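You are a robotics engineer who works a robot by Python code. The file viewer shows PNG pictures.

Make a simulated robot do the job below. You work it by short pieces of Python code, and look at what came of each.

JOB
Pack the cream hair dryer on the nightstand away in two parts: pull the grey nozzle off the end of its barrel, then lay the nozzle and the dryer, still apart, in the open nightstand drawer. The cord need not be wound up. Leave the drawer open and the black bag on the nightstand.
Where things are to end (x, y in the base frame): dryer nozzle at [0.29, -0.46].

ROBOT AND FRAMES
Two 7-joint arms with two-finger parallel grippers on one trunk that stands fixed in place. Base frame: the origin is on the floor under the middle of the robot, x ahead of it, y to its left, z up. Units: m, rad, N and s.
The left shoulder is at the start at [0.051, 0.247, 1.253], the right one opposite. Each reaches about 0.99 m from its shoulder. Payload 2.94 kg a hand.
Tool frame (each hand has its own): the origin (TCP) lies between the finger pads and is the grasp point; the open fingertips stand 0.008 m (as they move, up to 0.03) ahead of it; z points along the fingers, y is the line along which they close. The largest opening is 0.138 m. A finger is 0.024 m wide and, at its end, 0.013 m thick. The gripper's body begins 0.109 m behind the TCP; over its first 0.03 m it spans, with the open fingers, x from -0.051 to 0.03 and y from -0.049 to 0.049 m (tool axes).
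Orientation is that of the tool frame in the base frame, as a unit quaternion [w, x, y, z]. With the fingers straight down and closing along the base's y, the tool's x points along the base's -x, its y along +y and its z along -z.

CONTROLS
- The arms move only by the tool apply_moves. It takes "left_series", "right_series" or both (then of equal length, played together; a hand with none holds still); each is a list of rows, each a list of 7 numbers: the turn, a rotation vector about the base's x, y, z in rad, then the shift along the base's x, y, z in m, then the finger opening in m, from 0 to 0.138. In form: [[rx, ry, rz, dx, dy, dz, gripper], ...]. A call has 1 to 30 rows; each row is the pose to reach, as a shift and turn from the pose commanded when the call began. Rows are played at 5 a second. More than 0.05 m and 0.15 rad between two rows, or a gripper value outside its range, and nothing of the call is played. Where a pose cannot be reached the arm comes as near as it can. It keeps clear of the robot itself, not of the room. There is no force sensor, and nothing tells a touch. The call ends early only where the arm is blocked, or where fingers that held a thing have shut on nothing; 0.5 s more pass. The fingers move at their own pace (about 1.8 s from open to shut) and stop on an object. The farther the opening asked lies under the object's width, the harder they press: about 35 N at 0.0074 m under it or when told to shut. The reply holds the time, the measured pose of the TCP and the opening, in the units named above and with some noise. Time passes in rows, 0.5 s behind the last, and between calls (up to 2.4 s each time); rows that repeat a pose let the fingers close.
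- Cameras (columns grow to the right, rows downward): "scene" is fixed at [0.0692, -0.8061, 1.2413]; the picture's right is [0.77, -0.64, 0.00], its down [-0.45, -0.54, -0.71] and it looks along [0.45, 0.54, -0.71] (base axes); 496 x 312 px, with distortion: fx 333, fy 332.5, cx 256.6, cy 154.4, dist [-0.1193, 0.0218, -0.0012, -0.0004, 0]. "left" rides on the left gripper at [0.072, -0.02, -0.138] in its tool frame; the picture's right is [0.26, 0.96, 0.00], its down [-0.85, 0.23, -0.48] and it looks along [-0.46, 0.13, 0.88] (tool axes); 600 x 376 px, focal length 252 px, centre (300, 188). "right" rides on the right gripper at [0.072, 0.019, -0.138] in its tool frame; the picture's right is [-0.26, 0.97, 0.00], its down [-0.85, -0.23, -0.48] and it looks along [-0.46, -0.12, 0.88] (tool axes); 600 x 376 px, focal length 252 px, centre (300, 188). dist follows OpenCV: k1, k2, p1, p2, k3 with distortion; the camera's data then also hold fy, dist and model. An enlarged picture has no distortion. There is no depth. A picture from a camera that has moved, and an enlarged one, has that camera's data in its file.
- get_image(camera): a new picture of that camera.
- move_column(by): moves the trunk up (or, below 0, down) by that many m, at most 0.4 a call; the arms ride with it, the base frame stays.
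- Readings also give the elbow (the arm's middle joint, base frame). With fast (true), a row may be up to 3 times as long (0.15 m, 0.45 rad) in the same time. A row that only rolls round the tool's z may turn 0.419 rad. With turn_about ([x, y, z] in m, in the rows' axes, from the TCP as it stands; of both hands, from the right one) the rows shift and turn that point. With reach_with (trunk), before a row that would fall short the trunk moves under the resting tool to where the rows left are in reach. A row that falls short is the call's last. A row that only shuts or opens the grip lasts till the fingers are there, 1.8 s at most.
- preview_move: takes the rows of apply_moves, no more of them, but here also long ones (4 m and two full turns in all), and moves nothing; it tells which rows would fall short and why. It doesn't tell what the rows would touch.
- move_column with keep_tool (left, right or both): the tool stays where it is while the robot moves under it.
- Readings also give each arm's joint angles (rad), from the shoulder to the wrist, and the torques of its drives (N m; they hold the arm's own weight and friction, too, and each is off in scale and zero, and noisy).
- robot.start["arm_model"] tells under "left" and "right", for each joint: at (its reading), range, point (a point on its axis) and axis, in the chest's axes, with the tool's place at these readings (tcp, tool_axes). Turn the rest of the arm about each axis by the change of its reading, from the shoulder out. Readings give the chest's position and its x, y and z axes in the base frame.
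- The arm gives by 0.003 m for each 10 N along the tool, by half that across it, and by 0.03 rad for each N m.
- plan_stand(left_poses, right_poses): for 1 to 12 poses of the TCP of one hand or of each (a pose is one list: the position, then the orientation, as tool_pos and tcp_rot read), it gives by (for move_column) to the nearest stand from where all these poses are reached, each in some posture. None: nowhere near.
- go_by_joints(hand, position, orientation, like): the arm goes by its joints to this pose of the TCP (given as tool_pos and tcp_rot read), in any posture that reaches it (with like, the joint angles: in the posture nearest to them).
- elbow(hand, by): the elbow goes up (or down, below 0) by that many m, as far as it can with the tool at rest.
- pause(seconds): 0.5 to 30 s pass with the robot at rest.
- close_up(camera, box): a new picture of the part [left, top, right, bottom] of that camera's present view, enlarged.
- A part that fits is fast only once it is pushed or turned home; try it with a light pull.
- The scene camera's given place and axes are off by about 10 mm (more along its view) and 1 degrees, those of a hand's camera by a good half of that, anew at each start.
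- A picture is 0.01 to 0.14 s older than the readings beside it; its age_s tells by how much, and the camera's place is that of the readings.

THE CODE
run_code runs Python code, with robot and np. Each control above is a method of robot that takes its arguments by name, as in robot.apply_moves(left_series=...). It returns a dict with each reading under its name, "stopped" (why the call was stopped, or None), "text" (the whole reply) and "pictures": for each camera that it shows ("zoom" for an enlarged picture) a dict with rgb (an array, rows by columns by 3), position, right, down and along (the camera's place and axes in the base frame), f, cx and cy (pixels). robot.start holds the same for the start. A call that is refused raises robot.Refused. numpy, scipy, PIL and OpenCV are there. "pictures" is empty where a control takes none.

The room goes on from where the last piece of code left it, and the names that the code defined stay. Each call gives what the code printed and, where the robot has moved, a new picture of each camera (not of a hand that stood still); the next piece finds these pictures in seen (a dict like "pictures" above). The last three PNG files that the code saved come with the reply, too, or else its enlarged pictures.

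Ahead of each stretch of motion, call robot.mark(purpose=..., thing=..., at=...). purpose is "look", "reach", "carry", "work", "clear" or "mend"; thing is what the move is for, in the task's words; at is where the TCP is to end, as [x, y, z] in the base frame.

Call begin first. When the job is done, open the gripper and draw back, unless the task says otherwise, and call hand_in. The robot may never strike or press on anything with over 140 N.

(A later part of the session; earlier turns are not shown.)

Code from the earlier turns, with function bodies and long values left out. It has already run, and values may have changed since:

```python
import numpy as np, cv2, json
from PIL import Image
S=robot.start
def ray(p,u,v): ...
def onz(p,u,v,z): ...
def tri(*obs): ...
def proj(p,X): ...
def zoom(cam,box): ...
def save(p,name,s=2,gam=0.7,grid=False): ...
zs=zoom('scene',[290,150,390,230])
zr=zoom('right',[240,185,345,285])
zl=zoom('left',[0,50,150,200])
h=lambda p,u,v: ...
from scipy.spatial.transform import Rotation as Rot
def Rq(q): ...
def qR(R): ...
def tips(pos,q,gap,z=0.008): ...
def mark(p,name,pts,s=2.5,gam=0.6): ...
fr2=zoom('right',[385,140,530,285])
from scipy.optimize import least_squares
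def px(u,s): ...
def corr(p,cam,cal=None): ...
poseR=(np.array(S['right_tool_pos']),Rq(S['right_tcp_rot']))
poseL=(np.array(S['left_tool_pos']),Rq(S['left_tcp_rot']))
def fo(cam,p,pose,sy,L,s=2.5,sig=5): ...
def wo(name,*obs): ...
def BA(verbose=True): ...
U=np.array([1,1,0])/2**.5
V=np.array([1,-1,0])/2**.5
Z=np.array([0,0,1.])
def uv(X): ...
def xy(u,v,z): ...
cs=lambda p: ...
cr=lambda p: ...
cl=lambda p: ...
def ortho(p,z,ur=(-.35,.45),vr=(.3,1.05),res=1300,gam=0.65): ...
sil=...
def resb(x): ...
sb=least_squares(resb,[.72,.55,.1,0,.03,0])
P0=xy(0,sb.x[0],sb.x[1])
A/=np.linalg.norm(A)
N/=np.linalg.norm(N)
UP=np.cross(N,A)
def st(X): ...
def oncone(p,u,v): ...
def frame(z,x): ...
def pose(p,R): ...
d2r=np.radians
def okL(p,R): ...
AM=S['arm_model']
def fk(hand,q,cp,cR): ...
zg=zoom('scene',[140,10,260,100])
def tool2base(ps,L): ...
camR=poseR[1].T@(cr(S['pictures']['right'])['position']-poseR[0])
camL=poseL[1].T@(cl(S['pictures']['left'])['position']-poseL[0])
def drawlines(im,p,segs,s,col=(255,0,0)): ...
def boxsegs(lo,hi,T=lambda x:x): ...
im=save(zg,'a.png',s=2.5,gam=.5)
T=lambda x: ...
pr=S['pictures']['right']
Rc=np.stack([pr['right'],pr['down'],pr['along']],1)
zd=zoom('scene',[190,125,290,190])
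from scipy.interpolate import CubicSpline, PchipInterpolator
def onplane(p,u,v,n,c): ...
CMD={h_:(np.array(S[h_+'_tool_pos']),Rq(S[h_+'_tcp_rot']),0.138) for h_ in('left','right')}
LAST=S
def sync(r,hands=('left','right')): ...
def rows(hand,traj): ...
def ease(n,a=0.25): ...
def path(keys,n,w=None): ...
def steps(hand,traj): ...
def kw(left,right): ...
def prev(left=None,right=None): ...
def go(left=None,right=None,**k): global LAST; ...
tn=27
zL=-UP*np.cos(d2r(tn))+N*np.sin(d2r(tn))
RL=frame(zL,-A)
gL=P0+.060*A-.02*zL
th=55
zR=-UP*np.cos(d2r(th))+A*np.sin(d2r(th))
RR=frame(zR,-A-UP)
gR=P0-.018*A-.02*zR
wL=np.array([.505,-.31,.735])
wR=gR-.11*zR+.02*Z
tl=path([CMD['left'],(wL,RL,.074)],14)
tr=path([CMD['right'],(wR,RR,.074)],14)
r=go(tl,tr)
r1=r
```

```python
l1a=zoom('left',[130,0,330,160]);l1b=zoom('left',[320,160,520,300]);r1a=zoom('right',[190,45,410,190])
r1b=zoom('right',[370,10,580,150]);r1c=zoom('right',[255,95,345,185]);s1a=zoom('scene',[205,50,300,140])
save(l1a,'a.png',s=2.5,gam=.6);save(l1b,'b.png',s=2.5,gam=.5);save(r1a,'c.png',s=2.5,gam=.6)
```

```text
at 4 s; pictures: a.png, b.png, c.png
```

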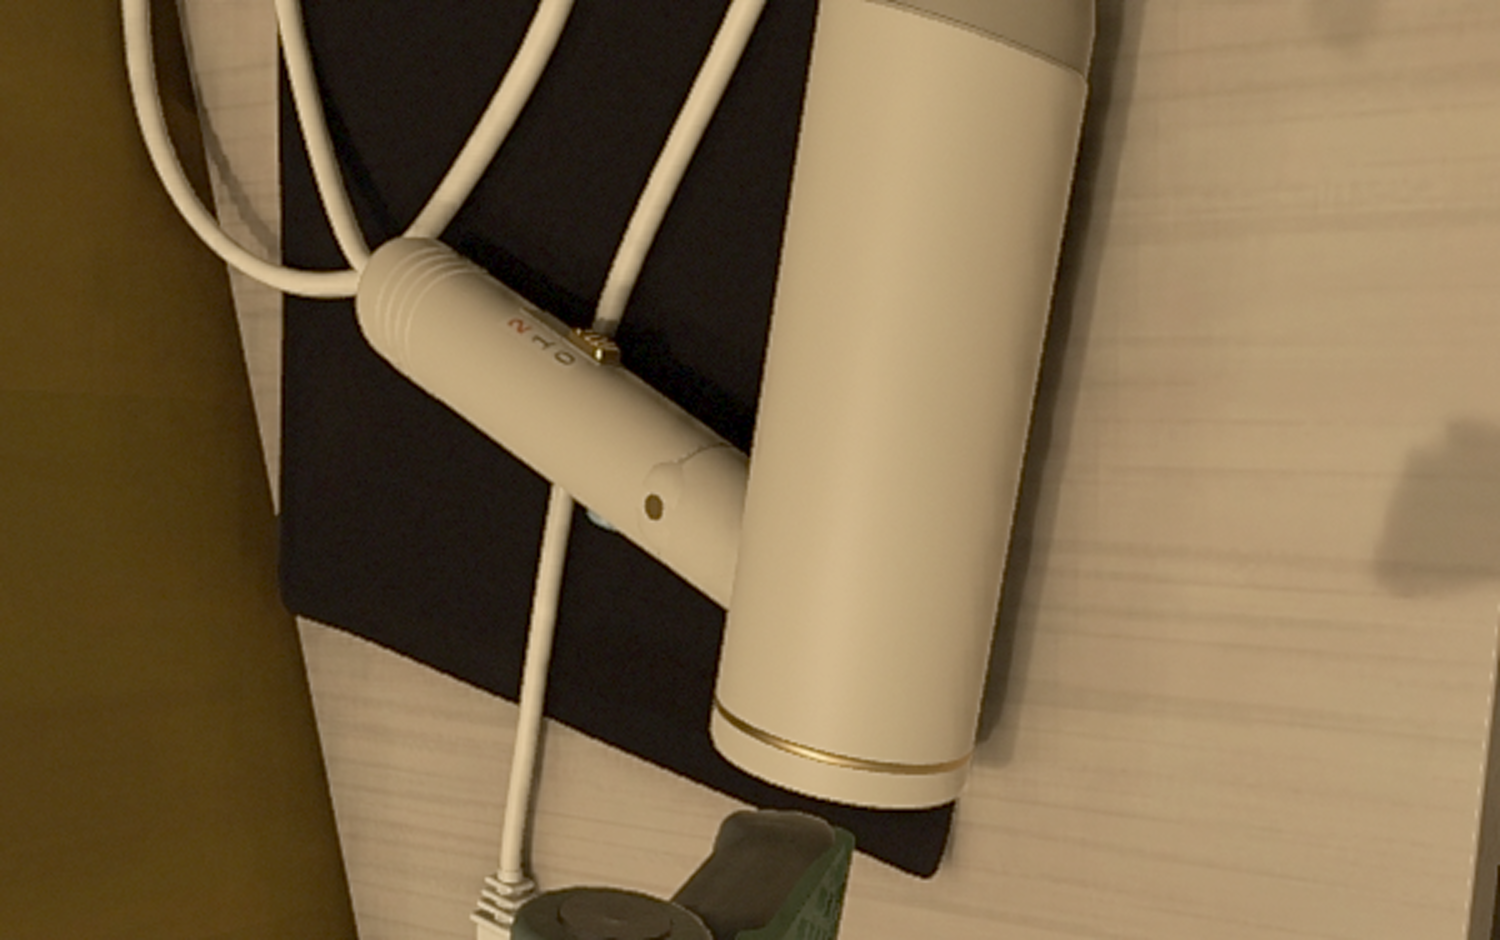

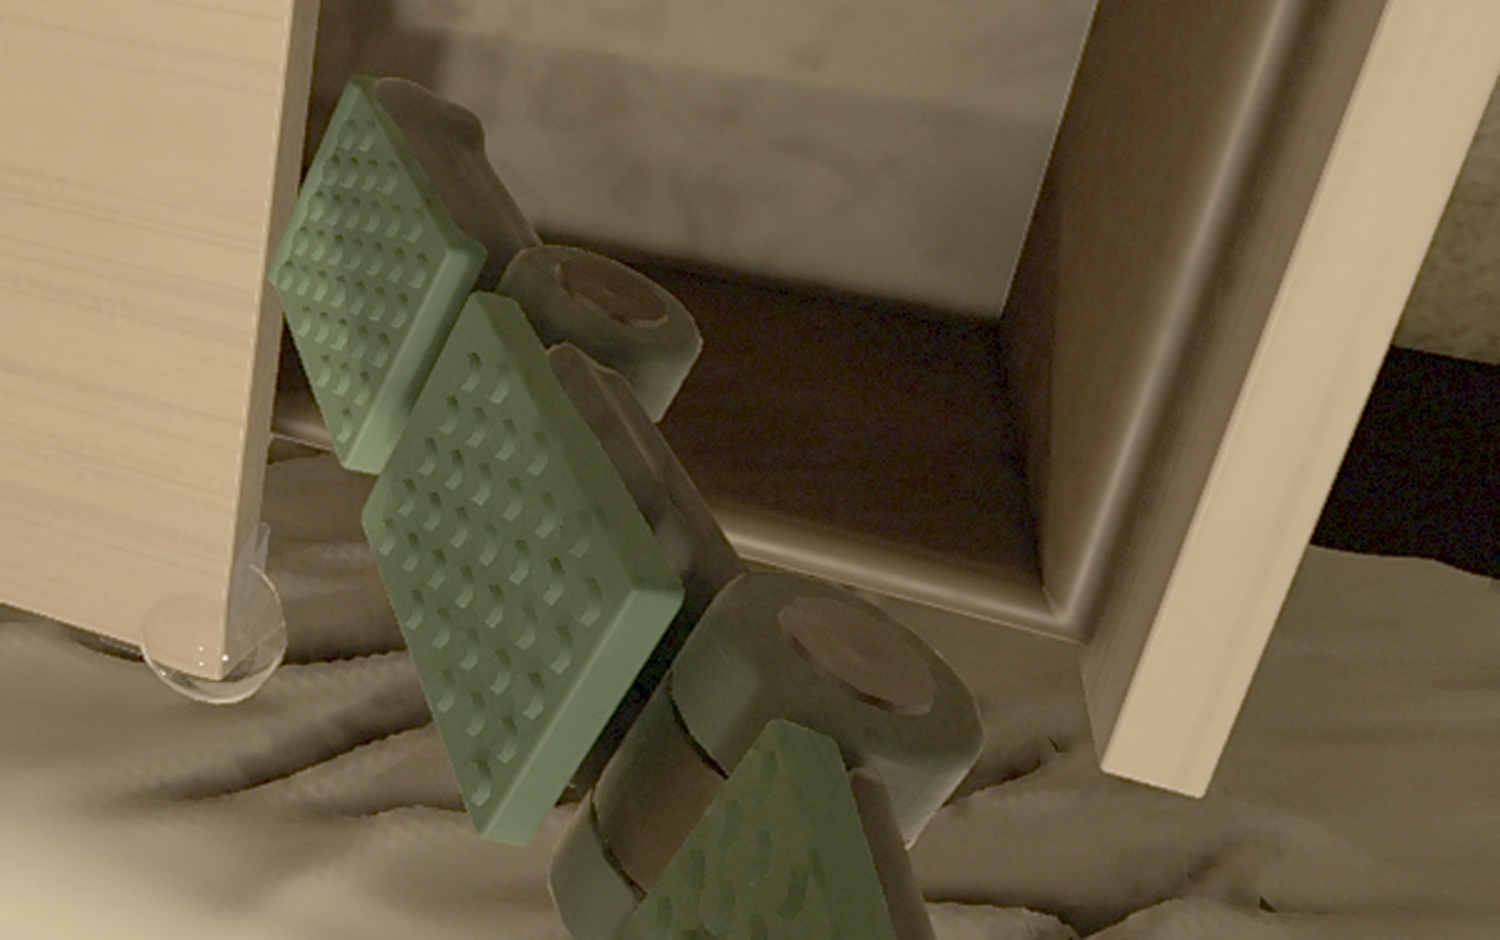

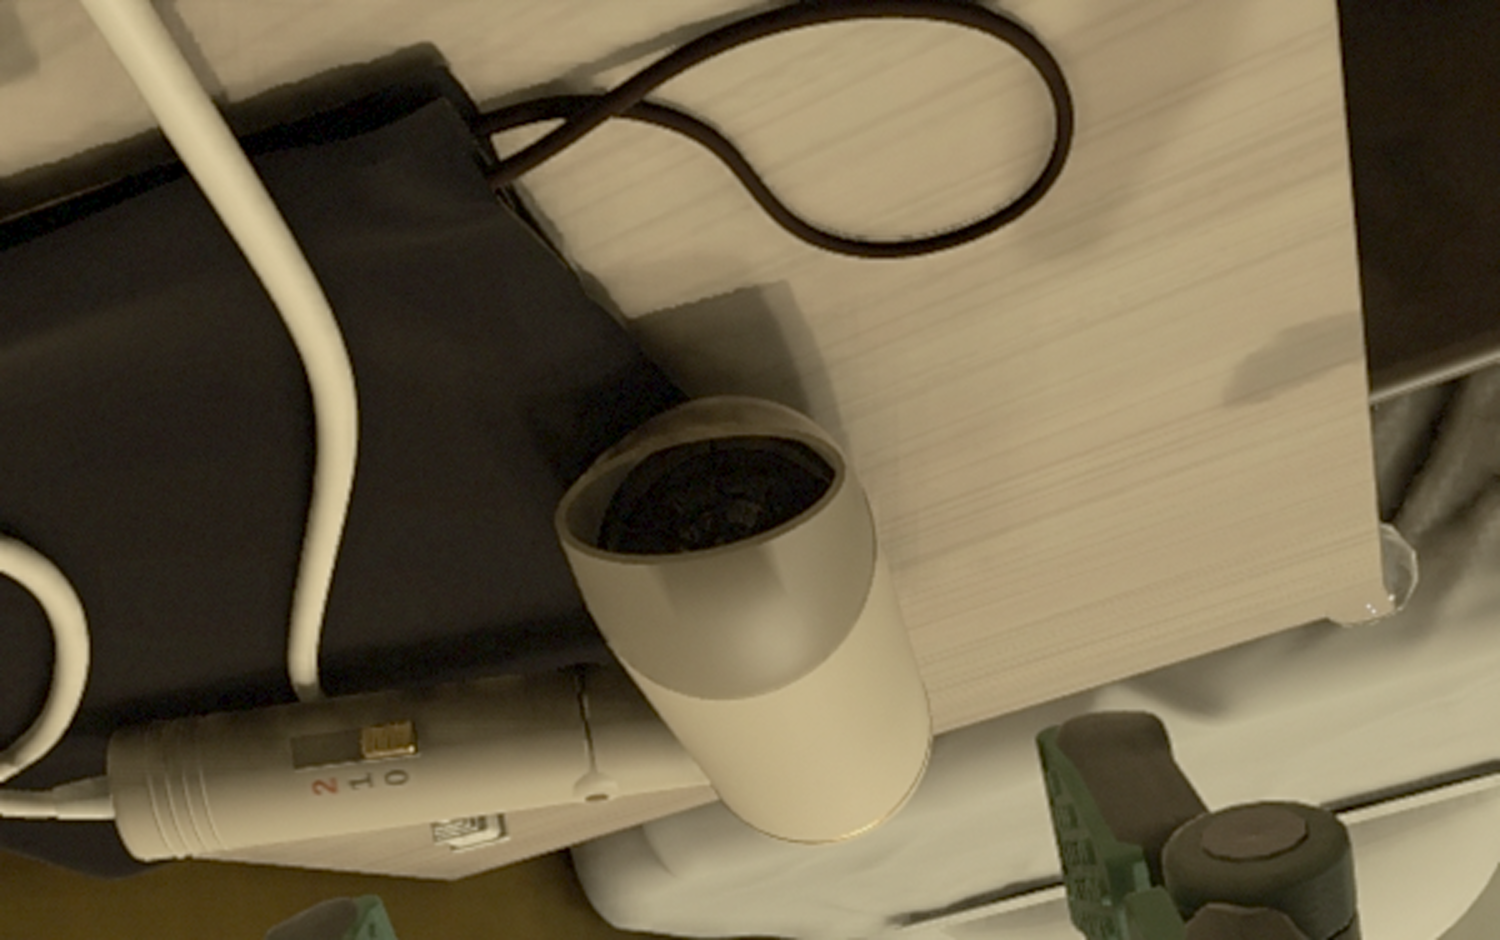

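```python
save(r1b,'d.png',s=2.5,gam=.55);save(r1c,'e.png',s=2.5,gam=.6);save(s1a,'f.png',s=2.5,gam=.5)
```

```text
at 4 s; pictures: d.png, e.png, f.png
```

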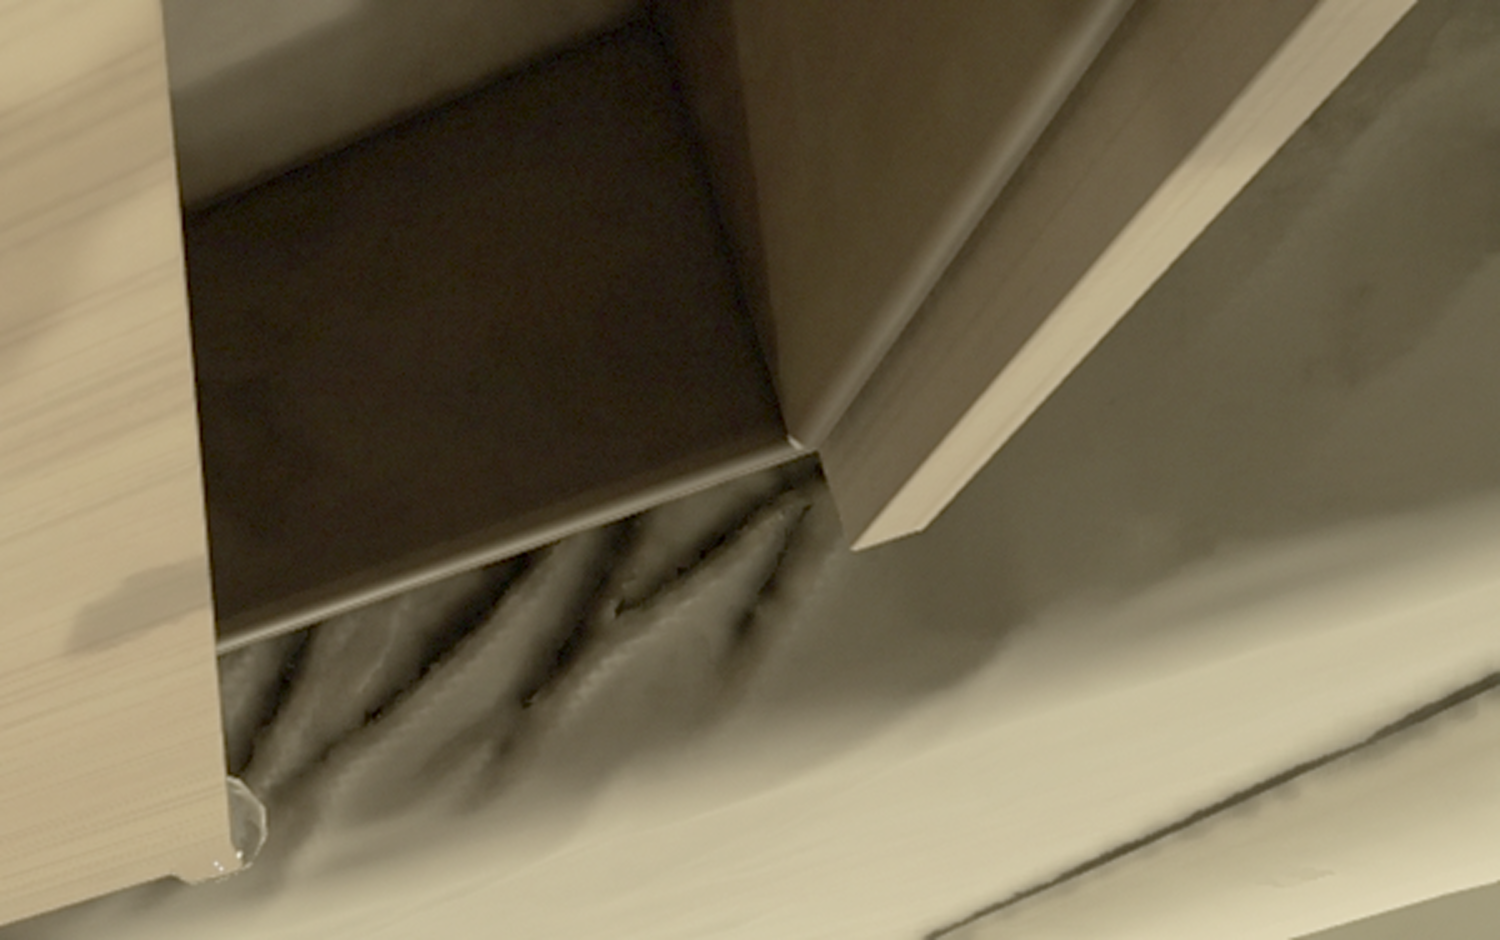

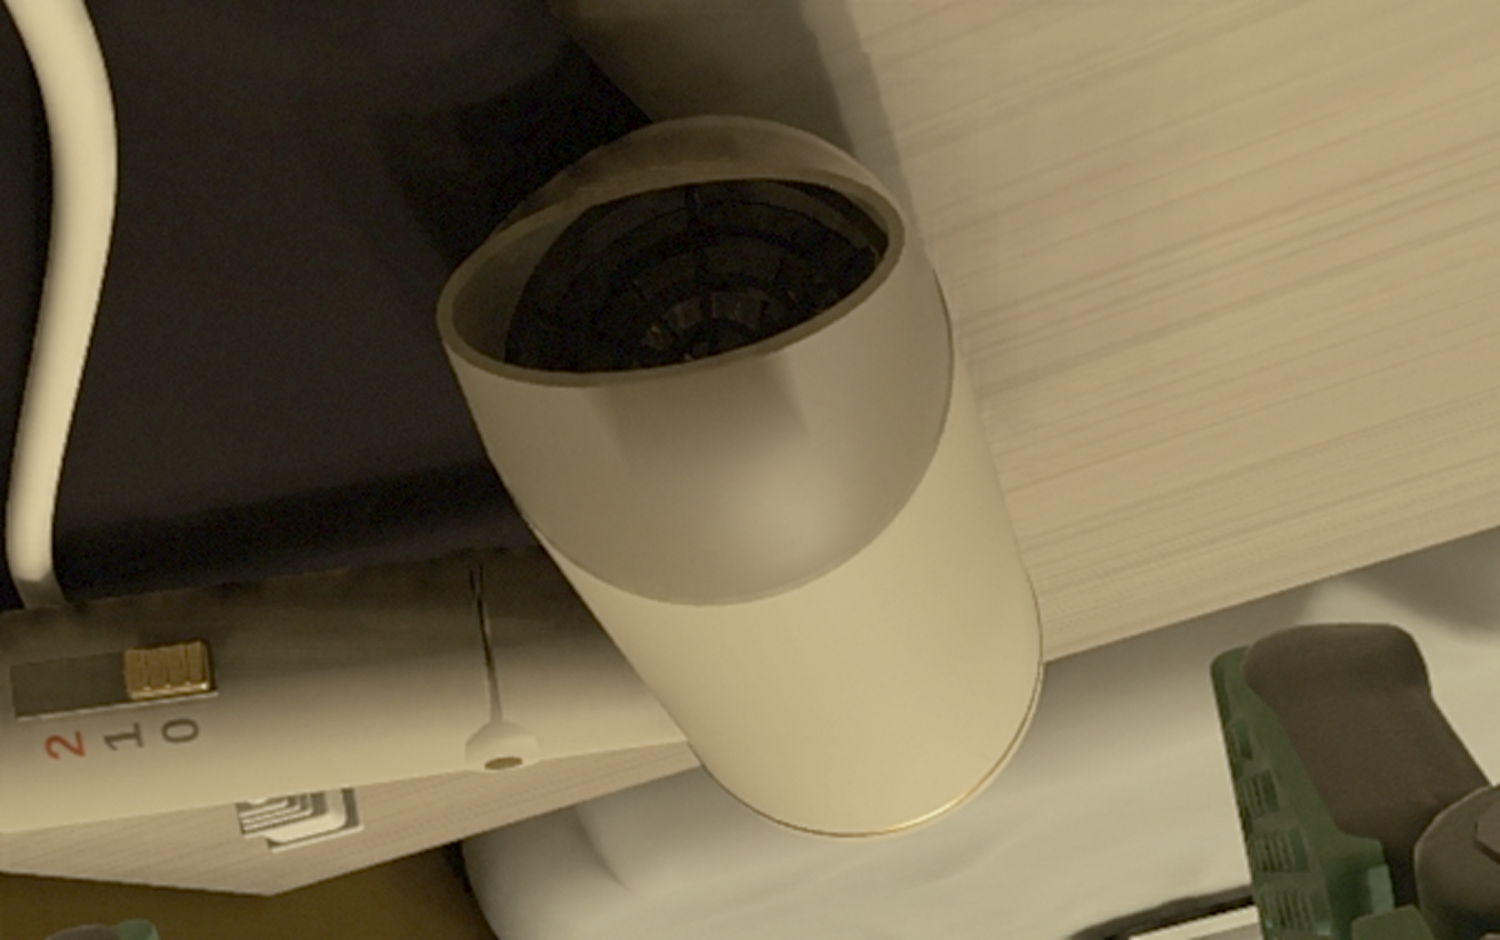

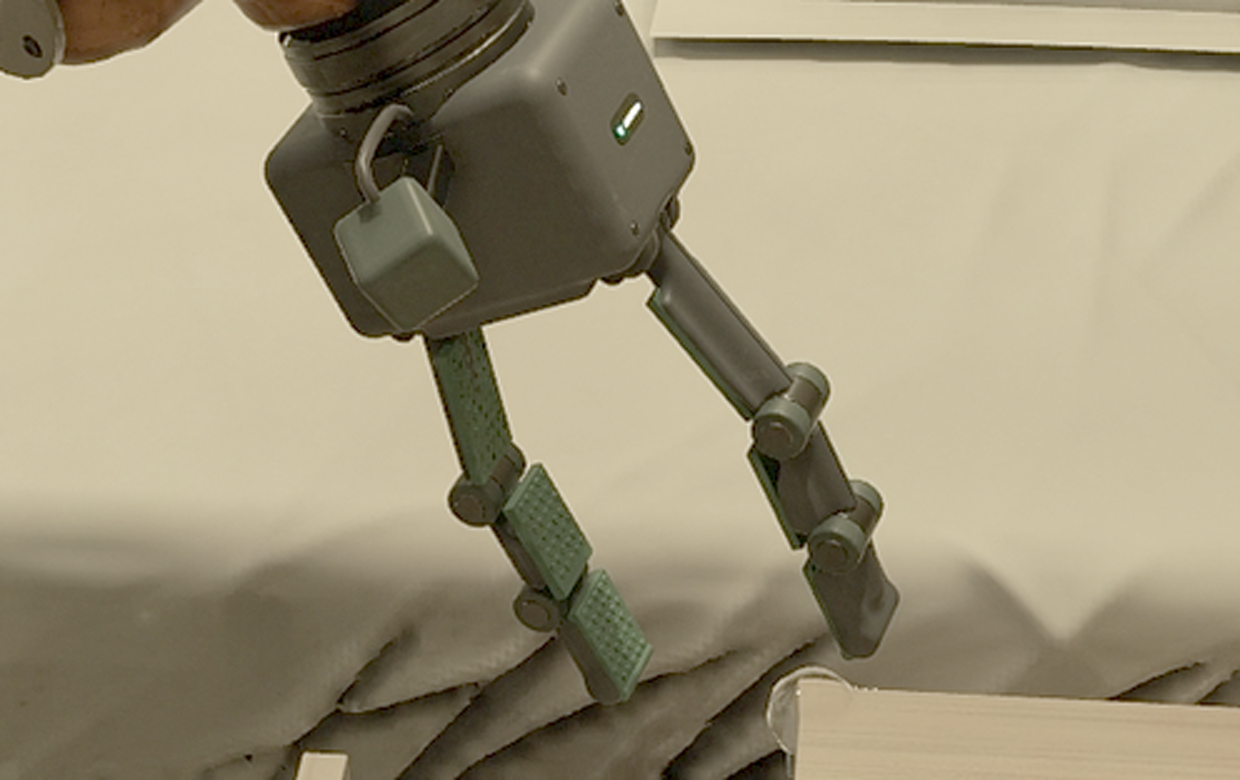

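```python
wo('A',('left',l1b,220,681,2.5),('right',r1b,233,860,2.5))
wo('B',('right',r1c,272,894,2.5))
wo('Fi',('left',l1b,1101,770,2.5),('right',r1b,852,551,2.5))
wo('Fo',('left',l1b,1203,797,2.5),('right',r1b,924,530,2.5))
wo('dot',('left',l1a,654,506,2.5),('right',r1c,503,763,2.5))
wo('l2',('left',l1a,520,326,2.5),('right',r1c,65,745,2.5))
wo('l0',('left',l1a,564,357,2.5),('right',r1c,181,730,2.5))
wo('floorc',('left',l1b,1001,319,2.5),('scene',zd,459,612,2.5),('right',r1b,650,14,2.5))
wo('boxo',('left',l1b,1088,641,2.5),('right',fr2,775,80,2.5))
F,W=BA()
for n in W: print(n,uv(W[n]))
def fitbarrel():
    global sil,sb,P0,A,N,UP
    sil=[(corr(p,c),s,L) for c,p,s,L in SIL]
    sb=least_squares(resb,[.72,.55,.1,0,.03,0]);print(sb.x,np.round(sb.fun*1000,1))
    P0=xy(0,sb.x[0],sb.x[1]); A=xy(1,sb.x[2],sb.x[3]);A/=np.linalg.norm(A)
    N=np.cross(A,Z);N/=np.linalg.norm(N); UP=np.cross(N,A)
SIL=[('scene',zs,2,[(274,140),(241,270),(208,405),(441,172),(412,282),(385,365),(361,445)]),
     ('right',zr,2,[(527,133),(700,268),(862,394),(412,285),(580,431),(735,556)]),
     ('left',zl,2,[(3,118),(140,292),(270,457),(8,488),(45,530)]),
     ('left',l1a,2.5,[(817,10),(751,455),(729,605),(716,695),(1085,110),(1032,420),(977,735)]),
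     ('right',r1c,2.5,[(548,553),(688,740),(972,380),(1037,600)])]
fitbarrel()
def oc(p,u,v,s=2.5): return oncone(p,px(u,s),px(v,s))
print('seam',oc(cl(l1a),900,9),oc(cl(l1a),1000,40),oc(cr(r1c),720,604),oc(cr(r1c),880,535),oc(cr(r1c),600,580),oc(cs(zs),255,398,2),oc(cr(zr),495,195,2))
print('rear',oc(cl(l1a),850,803),oc(cs(zs),355,79,2))
for s_ in(-.029,-.031):
    print('tip',[st(onplane(cr(r1c),u/2.5,v/2.5,A,P0@A+s_)) for u,v in[(438,315),(906,232),(660,178),(690,375)]],[st(onplane(cs(zs),u/2,v/2,A,P0@A+s_)) for u,v in[(188,497),(331,541)]])
def tool(r,h_): return np.array(r[h_+'_tool_pos']),Rq(r[h_+'_tcp_rot'])
pL=tool(r1,'left');pR=tool(r1,'right')
def intool(ps,p,u,v,x,s=2.5):
    X=onplane(p,px(u,s),px(v,s),ps[1][:,0],ps[0]@ps[1][:,0]+x);return ps[1].T@(X-ps[0])
print('ltips',intool(pL,cl(l1b),352,78,.0118),intool(pL,cl(l1b),268,276,-.0118),intool(pL,cl(l1a),854,836,.0118),intool(pL,cs(s1a),628,700,.0118),intool(pL,cs(s1a),653,650,-.0118))
print('rtips',intool(pR,cr(r1c),1211,662,.0118),intool(pR,cr(r1a),378,897,.0118))
```

```text
rms 0.6899420248364531 max 2.8234700189600677 188 78
scene [-0.0064 -0.005  -0.0087  0.0116  0.0057  0.0092] [0.0013 0.0017 0.0018 0.0019 0.0018 0.0016]
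left [ 0.0001 -0.0048  0.0134 -0.0071  0.0004  0.0009] [0.0003 0.0007 0.0006 0.0021 0.0019 0.0009]
right [ 0.0024 -0.0096 -0.0031  0.0078  0.0023 -0.0006] [0.0002 0.0007 0.0007 0.0017 0.0009 0.0009]
tip [0.0117 0.0678 0.0052]
db [ 0.0114  0.0693 -0.026 ]
mb [ 0.0113  0.0701 -0.0654]
c1 [ 0.0129  0.0813 -0.0299]
c2 [ 0.013   0.0823 -0.0693]
A [ 0.6731 -0.1765  0.52  ] [0.0006 0.0007 0.001 ]
B [ 0.953  -0.4579  0.5188] [0.0012 0.0009 0.0012]
C [ 0.2489 -0.5989  0.5203] [0.001  0.001  0.0013]
D [ 0.5287 -0.8802  0.5197] [0.0011 0.0012 0.0012]
Fi [ 0.5272 -0.0649  0.49  ] [0.0006 0.0009 0.0009]
Fo [ 0.5144 -0.0522  0.4902] [0.0006 0.001  0.001 ]
Gi [ 0.1366 -0.4538  0.49  ] [0.0012 0.001  0.0013]
bag1 [ 0.4172 -0.5721  0.5197] [0.0016 0.0011 0.003 ]
bag2 [ 0.6563 -0.3997  0.5266] [0.0014 0.0009 0.0018]
boxo [ 0.522  -0.071   0.4538] [0.0013 0.0021 0.0035]
dot [ 0.6251 -0.4991  0.5637] [0.0007 0.0005 0.0007]
floorc [ 0.5179 -0.0952  0.3257] [0.001  0.0012 0.0014]
l0 [ 0.6266 -0.5468  0.5522] [0.0007 0.0005 0.0007]
l2 [ 0.6325 -0.5627  0.5506] [0.0007 0.0006 0.0007]
A [0.3511 0.6007 0.52  ]
B [0.3501 0.9977 0.5188]
C [-0.2475  0.5995  0.5203]
D [-0.2485  0.9962  0.5197]
Fi [0.3269 0.4187 0.49  ]
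Fo [0.3268 0.4007 0.4902]
Gi [-0.2243  0.4175  0.49  ]
bag1 [-0.1095  0.6996  0.5197]
bag2 [0.1814 0.7467 0.5266]
boxo [0.3189 0.4193 0.4538]
dot [0.0891 0.7949 0.5637]
floorc [0.2989 0.4335 0.3257]
l0 [0.0564 0.8297 0.5522]
l2 [0.0493 0.8451 0.5506]
[0.7158 0.5492 0.258  0.0233 0.0268 0.0309] [-0.1 -0.2 -0.7  0.3  1.1 -0.1 -0.5  0.1  0.   0.1 -0.7  0.6 -0.2 -0.2 -0.5 -0.7  0.2 -0.5  0.5  0.2  0.  -0.1  0.3  0.4  0.3  0.  -0.8  0.5  0.5]
seam [ 0.0003 -0.0047  0.0264] [ 0.0001 -0.0208  0.0168] [-0.0032  0.0048  0.0263] [-0.0018 -0.014   0.0228] [-0.0041  0.0171  0.0205] [-0.     -0.0103  0.0247] [ 0.0009 -0.0189  0.0189]
rear [ 0.1506 -0.0207  0.0237] [ 0.1497 -0.0064  0.0308]
tip [array([-0.029 ,  0.0241, -0.0035]), array([-0.029 , -0.0243,  0.001 ]), array([-0.029 , -0.0013, -0.0114]), array([-0.029 ,  0.0001,  0.0097])] [array([-0.029 , -0.0243,  0.0009]), array([-0.029 ,  0.0244, -0.0017])]
tip [array([-0.031 ,  0.0237, -0.0026]), array([-0.031 , -0.0243,  0.0019]), array([-0.031 , -0.0015, -0.0104]), array([-0.031 , -0.0001,  0.0104])] [array([-0.031 , -0.024 ,  0.0039]), array([-0.031 ,  0.0244,  0.0012])]
ltips [0.0118 0.0379 0.0256] [-0.0118  0.038   0.0257] [ 0.0118 -0.0371  0.0265] [0.0118 0.0385 0.0264] [-0.0118  0.0384  0.0256]
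rtips [0.0118 0.0384 0.0302] [ 0.0118 -0.0378  0.0305]
at 4 s; pictures: none, as the robot has not moved
```

```python
robot.mark(purpose='reach',thing='hair dryer',at=[float(a) for a in gL])
r=robot.move_column(by=-0.4,keep_tool='both');print(r['text'],r['stopped']);r2=r
```

```text
time: 10.1
left_tool_pos: [0.5043, -0.3111, 0.7334]
left_tcp_rot: [0.073, -0.251, 0.939, -0.221]
left_finger_gap: 0.0748
left_joint angles: [1.733, -0.136, -0.813, 1.873, 0.826, -2.012, 2.41]
left_joint torques: [18.15, -0.37, 6.7, 4.98, -1.2, 0.73, -0.47]
left_elbow: [0.5032, 0.0492, 0.7279]
right_tool_pos: [0.3976, -0.571, 0.6407]
right_tcp_rot: [0.456, -0.233, 0.85, 0.125]
right_finger_gap: 0.0748
right_joint angles: [-0.304, 2.506, -1.323, 2.218, 1.243, 1.609, -0.035]
right_joint torques: [3.13, 13.7, -4.52, -2.9, 0.43, 1.24, 0.17]
right_elbow: [0.3542, -0.4988, 1.0603]
trunk travel left (down, up): [-0.02, 0.714]
chest position: [0.1604, -0.0017, 0.8512]
chest axes: [[0.8959, 0.0003, -0.4443], [0.0, 1.0, 0.0008], [0.4443, -0.0007, 0.8959]] None
at 10 s; pictures: scene
```

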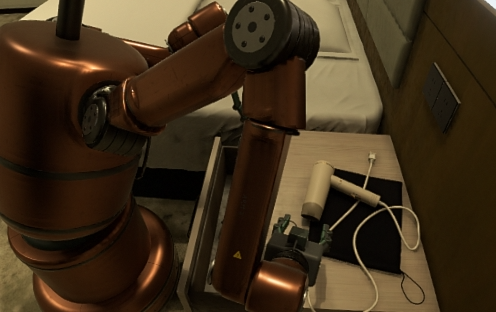

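```python
def rz(a): return Rot.from_rotvec(Z*d2r(a)).as_matrix()
def ra(ax,a): return Rot.from_rotvec(np.array(ax)*d2r(a)).as_matrix()
tn=27;zL=-UP*np.cos(d2r(tn))+N*np.sin(d2r(tn));RL=frame(zL,-A);gL=P0+.060*A-.02*zL
Nn=N*np.cos(d2r(3.5))-UP*np.sin(d2r(3.5));Un=np.cross(Nn,A)
th=55;zR=-Un*np.cos(d2r(th))+A*np.sin(d2r(th));RR=frame(zR,-A-Un);gR=P0-.016*A-.02*zR
print(gL,gR)
r=prev([(gL,RL,.074)],[(gR,RR,.074)])
print([k for k in r])
for lean in(35,25,15):
  for yaw in(0,15,30):
    d=U*np.cos(d2r(yaw))-V*np.sin(d2r(yaw));zp=-Z*np.cos(d2r(lean))-d*np.sin(d2r(lean));Rp=frame(zp,-d);pp=xy(-.12,.53,.345)-.02*zp
    Rm=frame(-Z,-U)
    tr=[(gR,RR,.074),(gR-.05*A,RR,.074),(xy(-.11,.53,.60),Rm,.074),(pp,Rp,.074)]
    print(lean,yaw,robot.preview_move(**kw([(gL,RL,.074)]*4,tr))['text'])
Rf=ra(V,0)@rz(-75.5)@RL
print(uv(Rf.T))
pf=xy(.185,.535,.356)-.02*Rf[:,2]
tl=[(gL,RL,.074),(gL-.08*zL,RL,.074),(xy(.19,.504,.62),Rf,.074),(xy(.19,.504,.46),Rf,.074),(pf,Rf,.074)]
print(robot.preview_move(**kw(tl,None))['text'])
for t_ in(22,23,24,25,26):
    z_=-UP*np.cos(d2r(t_))+N*np.sin(d2r(t_))
    print(t_,robot.preview_move(**kw([(P0+.06*A-.02*z_,frame(z_,-A),.074)],None))['text'])
```

```text
[ 0.5528 -0.468   0.5684] [ 0.4784 -0.5233  0.5599]
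left 1 [0.235 0.002]
right 1 [0.123 0.061]
every row is in reach
['stopped', 'text', 'every row is in reach', 'pictures']
35 0 right hand would fall short: row 3, 4 (row 3: joint 2 at its end (1 is at the shoulder); short by 0.104 m and 0.611 rad; another posture of the arm reaches the last pose; with reach_with the robot looks for a place from which the rows are in reach)
35 15 right hand would fall short: row 3, 4 (row 3: joint 2 at its end (1 is at the shoulder); short by 0.104 m and 0.611 rad; another posture of the arm reaches the last pose; with reach_with the robot looks for a place from which the rows are in reach)
35 30 right hand would fall short: row 3, 4 (row 3: joint 2 at its end (1 is at the shoulder); short by 0.104 m and 0.611 rad; another posture of the arm reaches the last pose; with reach_with the robot looks for a place from which the rows are in reach)
25 0 right hand would fall short: row 3, 4 (row 3: joint 2 at its end (1 is at the shoulder); short by 0.104 m and 0.611 rad; another posture of the arm reaches the last pose; with reach_with the robot looks for a place from which the rows are in reach)
25 15 right hand would fall short: row 3, 4 (row 3: joint 2 at its end (1 is at the shoulder); short by 0.104 m and 0.611 rad; another posture of the arm reaches the last pose; with reach_with the robot looks for a place from which the rows are in reach)
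25 30 right hand would fall short: row 3, 4 (row 3: joint 2 at its end (1 is at the shoulder); short by 0.104 m and 0.611 rad; another posture of the arm reaches the last pose; with reach_with the robot looks for a place from which the rows are in reach)
15 0 right hand would fall short: row 3, 4 (row 3: joint 2 at its end (1 is at the shoulder); short by 0.104 m and 0.611 rad; another posture of the arm reaches the last pose; with reach_with the robot looks for a place from which the rows are in reach)
15 15 right hand would fall short: row 3, 4 (row 3: joint 2 at its end (1 is at the shoulder); short by 0.104 m and 0.611 rad; another posture of the arm reaches the last pose; with reach_with the robot looks for a place from which the rows are in reach)
15 30 right hand would fall short: row 3, 4 (row 3: joint 2 at its end (1 is at the shoulder); short by 0.104 m and 0.611 rad; another posture of the arm reaches the last pose; with reach_with the robot looks for a place from which the rows are in reach)
[[-0.0006 -0.9997 -0.0226]
 [ 0.891   0.0098 -0.4539]
 [-0.454   0.0204 -0.8908]]
every row is in reach
22 every row is in reach
23 every row is in reach
24 every row is in reach
25 every row is in reach
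26 every row is in reach
at 10 s; pictures: scene
```

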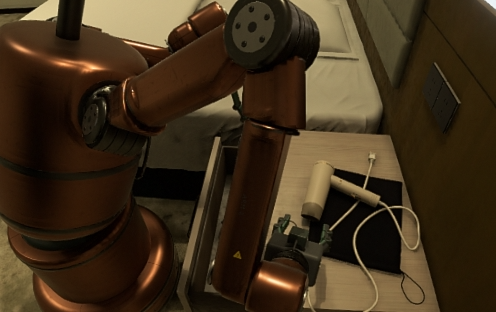

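```python
def rp(lean,z,u=-.12,v=.53,yaw=10):
    d=U*np.cos(d2r(yaw))-V*np.sin(d2r(yaw));zp=-Z*np.cos(d2r(lean))-d*np.sin(d2r(lean));return xy(u,v,z)-.02*zp,frame(zp,-d)
for L in([(0,.55)],[(0,.45)],[(0,.40)],[(0,.35)],[(-20,.5)],[(-30,.55)],[(25,.345)],[(-30,.55),(-15,.47),(0,.40),(25,.345)]):
    P=[pose(*rp(*a)) for a in L]
    print(L,robot.plan_stand(right_poses=P)['by'],robot.plan_stand(right_poses=P,left_poses=[pose(pf,Rf)]*len(P))['by'],robot.plan_stand(right_poses=P,left_poses=[pose(xy(.19,.504,.62),Rf)]*len(P))['by'])
for t_ in(14,16,18,20,21):
    z_=-UP*np.cos(d2r(t_))+N*np.sin(d2r(t_))
    print(t_,robot.preview_move(**kw([(P0+.06*A-.02*z_,frame(z_,-A),.074)],None))['text'])
```

```text
[(0, 0.55)] 0.0 0.0 0.0
[(0, 0.45)] 0.0 0.0 0.0
[(0, 0.4)] 0.0 0.0 0.0
[(0, 0.35)] 0.0 0.0 0.0
[(-20, 0.5)] 0.0 0.0 0.0
[(-30, 0.55)] 0.0 0.0 0.0
[(25, 0.345)] 0.0 0.0 0.0
[(-30, 0.55), (-15, 0.47), (0, 0.4), (25, 0.345)] 0.0 0.0 0.0
14 left hand would fall short: row 1 (row 1: joint 2 at its end (1 is at the shoulder); short by 0.006 m and 0.0 rad; no clear posture reaches the last pose from here; it does with the tool turned by [-0.227, -0.14, 0.0] rad about the base axes; with reach_with the robot looks for a place from which the rows are in reach)
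16 every row is in reach
18 every row is in reach
20 every row is in reach
21 every row is in reach
at 10 s; pictures: scene
```

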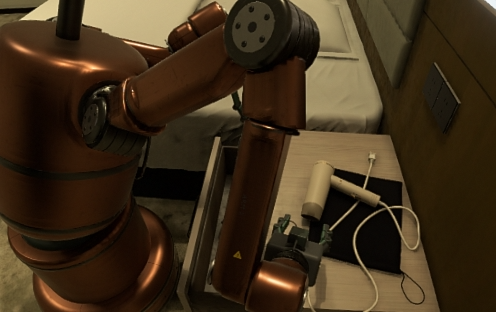

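```python
def chest(r): return np.array(r['chest position']),np.array(r['chest axes']).T
ch=chest(r2)
for hnd in('left','right'):
    pts,R=fk(hnd,r2[hnd+'_joint angles'],*ch);print(pts,np.linalg.norm(pts[5]-pts[1]))
def ik(hand,p,R,q0,ch,reg=0.003):
    lo,hi=np.array(AM[hand]['range']).T
    q0=np.clip(q0,lo+1e-4,hi-1e-4)
    def f(q):
        pts,Rr=fk(hand,q,*ch);return np.r_[pts[-1]-p,.3*Rot.from_matrix(Rr@R.T).as_rotvec(),reg*(q-q0)]
    s=least_squares(f,q0,bounds=(lo,hi),max_nfev=60);return s.x,np.linalg.norm(s.fun[:6])
rng=np.random.default_rng(0)
lo,hi=np.array(AM['right']['range']).T
for a in[(0,.55),(0,.35),(-20,.5),(25,.345)]:
    best=sorted([ik('right',*rp(*a),q0,ch,1e-4) for q0 in [np.array(r2['right_joint angles'])]+[rng.uniform(lo,hi) for _ in range(5)]],key=lambda t:t[1])
    print(a,best[0],robot.plan_stand(right_poses=[pose(*rp(*a))])['text'],robot.preview_move(**kw(None,[(*rp(*a),.074)]))['text'])
for q4 in(0.035,.35,1,2,2.513):
    q=np.array(r2['right_joint angles']);q[3]=q4;pts,_=fk('right',q,*ch);print(q4,np.linalg.norm(pts[5]-pts[1]))
```

```text
[[ 0.1781  0.1736  0.8427]
 [ 0.2082  0.24    0.8549]
 [ 0.2991  0.1899  0.8117]
 [ 0.5048  0.0471  0.7284]
 [ 0.4808 -0.0454  0.7924]
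 [ 0.4407 -0.213   0.9652]
 [ 0.4543 -0.2338  0.9162]
 [ 0.5044 -0.3105  0.7362]] 0.5210027650714012
[[ 0.1781 -0.1762  0.8425]
 [ 0.1728 -0.2499  0.8462]
 [ 0.2294 -0.3176  0.9156]
 [ 0.3532 -0.5004  1.0604]
 [ 0.3032 -0.5604  0.9759]
 [ 0.213  -0.6804  0.7837]
 [ 0.2524 -0.6572  0.7533]
 [ 0.3975 -0.5721  0.6414]] 0.4368677189584504
(0, 0.55) (array([-0.7559,  0.9918,  1.0886,  2.4407, -1.6676,  1.5894,  2.3728]), np.float64(1.012756935827059e-07)) by: 0.0 right hand would fall short: row 1 (row 1: joint 2 at its end (1 is at the shoulder); short by 0.134 m and 0.855 rad; another posture of the arm reaches the last pose; with reach_with the robot looks for a place from which the rows are in reach)
(0, 0.35) (array([ 0.0842,  1.9771, -1.1441,  2.4334,  0.0367, -0.4973,  0.7656]), np.float64(2.5579413805159745e-07)) by: 0.0 every row is in reach
(-20, 0.5) (array([ 0.9781,  2.5308, -2.0909,  2.4863,  0.0531,  0.223 ,  0.4354]), np.float64(1.6352116607180573e-07)) by: 0.0 every row is in reach
(25, 0.345) (array([ 0.2531, -0.4014,  0.9503,  2.5093,  2.65  ,  1.8492,  1.0587]), np.float64(2.1396110373843517e-07)) by: 0.0 every row is in reach
0.035 0.7249941327939756
0.35 0.7340332631783031
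1 0.6955952195361976
2 0.49834160567580005
2.513 0.34567201448739804
at 10 s; pictures: scene
```

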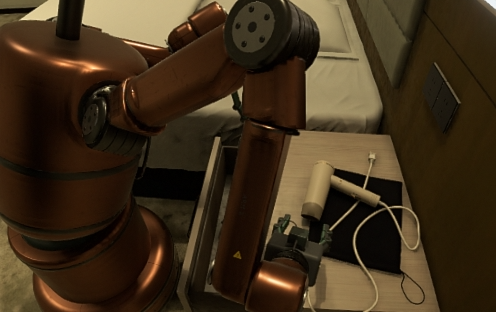

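```python
BOX={'top':([-.249,.600,.497],[.351,.997,.520]),'front':([-.225,.400,.31],[.327,.4185,.490]),'wallF':([-.216,.4185,.31],[.318,.4335,.463]),
     'wallR':([-.216,.4185,.31],[-.199,.9,.463]),'wallL':([.299,.4185,.31],[.318,.9,.463]),'floor':([-.216,.42,.30],[.318,.9,.3257]),
     'wall':([-2,1.005,0],[2,1.2,2]),'bed':([.40,-1,0],[2,1,.53]),'guardR':([-.266,.583,.49],[-.23,.62,.535]),'guardL':([.33,.583,.49],[.367,.62,.535])}
def boxpts(lo,hi,d=.008):
    g=[np.linspace(a,b,max(2,int((b-a)/d)+1)) for a,b in zip(lo,hi)];return np.stack(np.meshgrid(*g),-1).reshape(-1,3)
def cylpts(z0,z1,r0,r1=None):
    r1=r0 if r1 is None else r1
    return np.array([[r*np.cos(a),r*np.sin(a),z] for z,r in zip(np.linspace(z0,z1,16),np.linspace(r0,r1,16)) for a in np.arange(0,6.28,.2)])
def adv(g): return .075*(np.sqrt(1-((g/2+.014-.03)/.075)**2)-.707)
def handpts(hand,g):
    a=adv(g);P=[boxpts([-.03,-.053,-.168],[.03,.053,-.109]),boxpts([-.051,-.03,-.168],[-.03,.03,-.109]),cylpts(-.2,-.168,.035),cylpts(-.30,-.2,.043)]
    sy=1 if hand=='right' else -1
    P.append(boxpts([.058,sy*.022-.018,-.172],[.097,sy*.022+.018,-.130]));P.append(boxpts([.03,sy*.012-.012,-.185],[.08,sy*.012+.012,-.145]))
    for s_ in(-1,1):
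        P.append(boxpts([-.012,g/2,-.02+a],[.012,g/2+.013,.007+a],.005)*[1,s_,1]);P.append(boxpts([-.014,g/2,-.078+a],[.014,g/2+.024,-.02+a])*[1,s_,1])
    return np.vstack(P)
def clear(X,skip=()):
    q=np.stack([X@U,X@V,X[:,2]],1);o={}
    for n,(lo,hi) in BOX.items():
        if n in skip: continue
        d=np.maximum(np.array(lo)-q,q-np.array(hi));o[n]=(np.linalg.norm(np.maximum(d,0),axis=1)+np.minimum(d.max(1),0)).min()
    return ' '.join(f'{n}:{o[n]*1000:.0f}' for n in sorted(o,key=o.get)[:3])
def report(hand,traj,load=None,q0=None,ch=None):
    q=q0
    for i,(p,R,g) in enumerate(traj):
        s=f'{i} {uv(p)} hand[{clear(handpts(hand,max(g,.05))@R.T+p)}]'
        if load is not None: s+=f' load[{clear(load@R.T+p)}]'
        if q is not None:
            q,e=ik(hand,p,R,q,ch);pts,_=fk(hand,q,*ch);s+=f' q{np.round(q,2)} e{e:.3f} el{np.round(pts[3],2)}'
        print(s)
    return q
tn=22;zL=-UP*np.cos(d2r(tn))+N*np.sin(d2r(tn));RL=frame(zL,-A);gL=P0+.060*A-.0185*zL
qL=report('left',[(gL,RL,.074),(gL,RL,.057)],q0=np.array(r2['left_joint angles']),ch=ch)
qR=report('right',[(gR,RR,.074)],q0=np.array(r2['right_joint angles']),ch=ch);qRg=qR
def qR(R):
    q=Rot.from_matrix(R).as_quat(); return [float(q[3]),float(q[0]),float(q[1]),float(q[2])]
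Dfr=np.stack([N,UP,A],1)
noz=((cylpts(-.03,0,.024,.0268)@Dfr.T+P0)-gR)@RR
keys=[(gR-.05*A,RR,.05),(*rp(-48,.575,-.05,.60,0),.05),(*rp(-35,.52,-.04,.52,0),.05),(*rp(-12,.41,-.08,.52,0),.05),(*rp(22,.35,-.12,.53,10),.05)]
tr=path(keys,22)
report('right',tr,noz,qRg,ch)
r=prev([(gL,RL,.074)]*24,[(gR,RR,.074),keys[0]]+tr)
```

```text
0 [0.0594 0.7239 0.5677] hand[top:5 floor:199 wall:223] q[ 1.88 -0.4  -1.07  0.96  0.85 -1.4   2.19] e0.000 el[ 0.44 -0.04  0.76]
1 [0.0594 0.7239 0.5677] hand[top:6 floor:200 wallL:229] q[ 1.88 -0.4  -1.07  0.95  0.85 -1.4   2.19] e0.000 el[ 0.44 -0.04  0.76]
0 [-0.0318  0.7083  0.5599] hand[top:13 guardR:44 wallR:89] q[-0.29  2.41 -0.94  2.23  1.41  1.25  0.  ] e0.000 el[ 0.34 -0.52  1.04]
0 [-0.0795  0.6916  0.5617] hand[top:14 guardR:21 wallR:93] load[top:4 wallR:137 guardR:166] q[-0.33  2.37 -1.05  2.19  1.32  1.36 -0.03] e0.000 el[ 0.34 -0.53  1.03]
1 [-0.0776  0.6793  0.5692] hand[top:22 guardR:30 wallR:102] load[top:11 wallR:142 guardR:164] q[-0.33  2.41 -1.08  2.22  1.29  1.38 -0.06] e0.000 el[ 0.34 -0.53  1.04]
2 [-0.0746  0.6603  0.5781] hand[top:31 guardR:42 wallR:115] load[top:19 wallR:149 guardR:162] q[-0.34  2.46 -1.11  2.25  1.24  1.39 -0.11] e0.000 el[ 0.35 -0.51  1.04]
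3 [-0.0708  0.6366  0.585 ] hand[top:37 guardR:54 wallR:127] load[top:25 wallR:155 guardR:161] q[-0.34  2.52 -1.14  2.31  1.2   1.39 -0.18] e0.000 el[ 0.36 -0.5   1.05]
4 [-0.0666  0.6105  0.5881] hand[top:40 guardR:65 wallR:137] load[top:27 wallR:159 guardR:163] q[-0.32  2.57 -1.19  2.39  1.17  1.34 -0.24] e0.000 el[ 0.37 -0.48  1.07]
5 [-0.0619  0.5821  0.5853] hand[top:37 guardR:71 front:142] load[top:26 front:155 wallF:156] q[-0.14  2.57 -1.3   2.49  1.14  1.18 -0.29] e0.000 el[ 0.34 -0.48  1.09]
6 [-0.0565  0.5497  0.5702] hand[top:25 guardR:78 front:106] load[top:33 front:119 wallF:120] q[ 1.08  2.57 -2.15  2.51  0.44  0.52  0.22] e0.001 el[ 0.1  -0.51  1.09]
7 [-0.0524  0.5252  0.5492] hand[top:32 front:75 wallF:78] load[top:49 wallF:87 front:87] q[ 1.28  2.57 -2.31  2.51  0.17  0.36  0.43] e0.010 el[ 0.07 -0.52  1.06]
8 [-0.052   0.52    0.5286] hand[top:31 wallF:60 front:60] load[top:53 wallF:70 front:76] q[ 1.39  2.57 -2.39  2.51 -0.12  0.23  0.69] e0.004 el[ 0.05 -0.53  1.04]
9 [-0.0573  0.52    0.5037] hand[top:31 wallF:49 front:53] load[top:55 wallF:61 front:75] q[ 1.4   2.5  -2.41  2.51 -0.2   0.11  0.79] e0.000 el[ 0.07 -0.54  1.03]
10 [-0.0661  0.52    0.476 ] hand[top:31 wallF:38 front:52] load[wallF:60 top:63 front:75] q[ 1.38  2.4  -2.42  2.51 -0.2  -0.03  0.81] e0.000 el[ 0.1  -0.56  1.02]
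11 [-0.0758  0.52    0.4503] hand[top:31 wallF:37 front:52] load[wallF:60 floor:75 front:75] q[ 1.36  2.3  -2.42  2.5  -0.18 -0.16  0.83] e0.000 el[ 0.13 -0.58  1.01]
12 [-0.0836  0.52    0.431 ] hand[top:29 wallF:37 front:52] load[floor:55 wallF:60 front:75] q[ 1.28  2.2  -2.35  2.51 -0.14 -0.29  0.84] e0.000 el[ 0.16 -0.59  0.99]
13 [-0.0889  0.5202  0.4177] hand[top:27 wallF:37 front:52] load[floor:42 wallF:60 front:75] q[ 0.81  2.11 -1.9   2.51 -0.19 -0.38  1.02] e0.001 el[ 0.21 -0.59  0.99]
14 [-0.0939  0.5208  0.405 ] hand[top:27 wallF:38 floor:50] load[floor:30 wallF:61 front:76] q[ 0.08  2.08 -1.14  2.51 -0.09 -0.47  1.07] e0.001 el[ 0.26 -0.59  0.98]
15 [-0.0987  0.5219  0.3933] hand[top:25 wallF:38 floor:38] load[floor:20 wallF:62 wallR:72] q[-0.38  2.08 -0.63  2.51  0.1  -0.57  0.98] e0.000 el[ 0.28 -0.59  0.96]
16 [-0.103   0.5232  0.3833] hand[top:24 floor:27 wallF:39] load[floor:11 wallF:63 wallR:66] q[-0.76  2.18 -0.25  2.48  0.17 -0.63  1.02] e0.000 el[ 0.32 -0.57  0.95]
17 [-0.1066  0.5248  0.3758] hand[floor:19 top:23 wallF:35] load[floor:5 wallR:61 wallF:65] q[-0.9   2.31 -0.12  2.47  0.23 -0.66  1.07] e0.000 el[ 0.37 -0.55  0.95]
18 [-0.1094  0.5263  0.3712] hand[floor:15 top:23 wallF:32] load[floor:2 wallR:57 wallF:66] q[-0.95  2.42 -0.06  2.46  0.3  -0.68  1.09] e0.000 el[ 0.4  -0.53  0.94]
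19 [-0.1113  0.5276  0.3691] hand[floor:12 top:23 wallF:32] load[floor:2 wallR:54 wallF:68] q[-0.97  2.5  -0.04  2.45  0.37 -0.69  1.1 ] e0.000 el[ 0.42 -0.51  0.93]
20 [-0.1123  0.5284  0.3686] hand[floor:12 top:22 wallF:31] load[floor:2 wallR:53 wallF:69] q[-0.98  2.55 -0.03  2.45  0.41 -0.7   1.1 ] e0.000 el[ 0.44 -0.5   0.93]
21 [-0.1126  0.5287  0.3685] hand[floor:12 top:22 wallF:31] load[floor:3 wallR:53 wallF:69] q[-0.99  2.56 -0.02  2.45  0.42 -0.7   1.1 ] e0.000 el[ 0.44 -0.49  0.93]
left 24 [0.237 0.087]
right 24 [0.123 0.093]
right hand would fall short: row 10, 11 (row 10: joint 2, 4 at its end (1 is at the shoulder); short by 0.033 m and 0.087 rad; another posture of the arm reaches the last pose; with reach_with the robot looks for a place from which the rows are in reach)
at 10 s; pictures: scene
```

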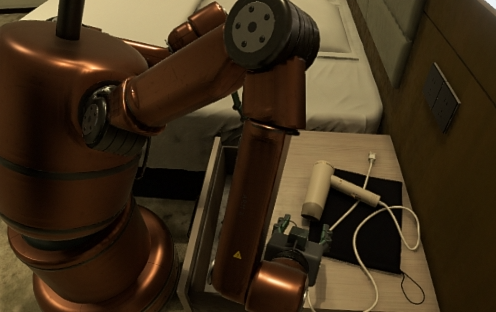

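```python
gR=P0-.0175*A-.02*zR
tl=path([CMD['left'],(gL-.085*zL,RL,.074),(gL-.04*zL,RL,.074),(gL,RL,.074)],16,w=[3,1.2,1.4])
tr=path([CMD['right'],(gR-.045*zR,RR,.074),(gR,RR,.074)],16)
report('left',tl[8:]);
r=prev(tl,tr)
if 'every row' in r['text']:
    robot.mark(purpose='reach',thing='hair dryer barrel (left hand) and grey nozzle (right hand)',at=[float(a) for a in gL])
    r=go(tl,tr);r3=r
    l3=zoom('left',[180,10,460,240]);r3z=zoom('right',[200,90,400,250]);s3=zoom('scene',[270,140,390,240])
    save(l3,'a.png',s=2,gam=.6);save(r3z,'b.png',s=2,gam=.6);save(s3,'c.png',s=2,gam=.6)
```

```text
0 [0.0648 0.6967 0.6388] hand[top:76 wall:251 wallL:251]
1 [0.0636 0.7027 0.6233] hand[top:60 wallL:244 wall:245]
2 [0.0626 0.7078 0.6084] hand[top:45 wallL:238 wall:239]
3 [0.0616 0.7129 0.5956] hand[top:33 floor:227 wallL:234]
4 [0.0607 0.7174 0.5841] hand[top:21 floor:215 wall:230]
5 [0.06   0.721  0.5751] hand[top:12 floor:206 wall:226]
6 [0.0596 0.7232 0.5696] hand[top:6 floor:201 wall:224]
7 [0.0594 0.7239 0.5677] hand[top:5 floor:199 wall:223]
left 16 [0.026 0.017]
right 16 [0.009 0.01 ]
every row is in reach
time: 14.3
left_tool_pos: [0.5539, -0.4701, 0.5671]
left_tcp_rot: [0.063, -0.257, 0.947, -0.181]
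left_finger_gap: 0.0748
left_joint angles: [1.957, -0.36, -1.169, 0.979, 0.979, -1.347, 2.255]
left_joint torques: [18.44, 2.1, 6.3, 5.03, -1.46, 0.54, -0.35]
left_elbow: [0.4509, -0.0327, 0.7766]
right_tool_pos: [0.4763, -0.5254, 0.5608]
right_tcp_rot: [0.447, -0.219, 0.854, 0.151]
right_finger_gap: 0.0748
right_joint angles: [-0.215, 2.389, -1.0, 2.232, 1.377, 1.223, 0.017]
right_joint torques: [4.56, 15.23, -1.41, -1.35, -0.01, 1.32, 0.13]
right_elbow: [0.3338, -0.5264, 1.041]
left joints allow a turn about the tool's z of: [5.236, -0.698]
right joints allow a turn about the tool's z of: [2.967, -2.967]
trunk travel left (down, up): [-0.02, 0.714]
chest position: [0.1594, -0.001, 0.8492]
chest axes: [[0.895, 0.0004, -0.446], [0.0, 1.0, 0.0009], [0.446, -0.0008, 0.895]]
left err [-0.     -0.0002 -0.0006] [ 0.0011 -0.0037  0.0022]
right err [-0.0008 -0.0013  0.0009] [0.0004 0.0015 0.0011]
at 14 s; pictures: scene, right, left, a.png, b.png, c.png
```

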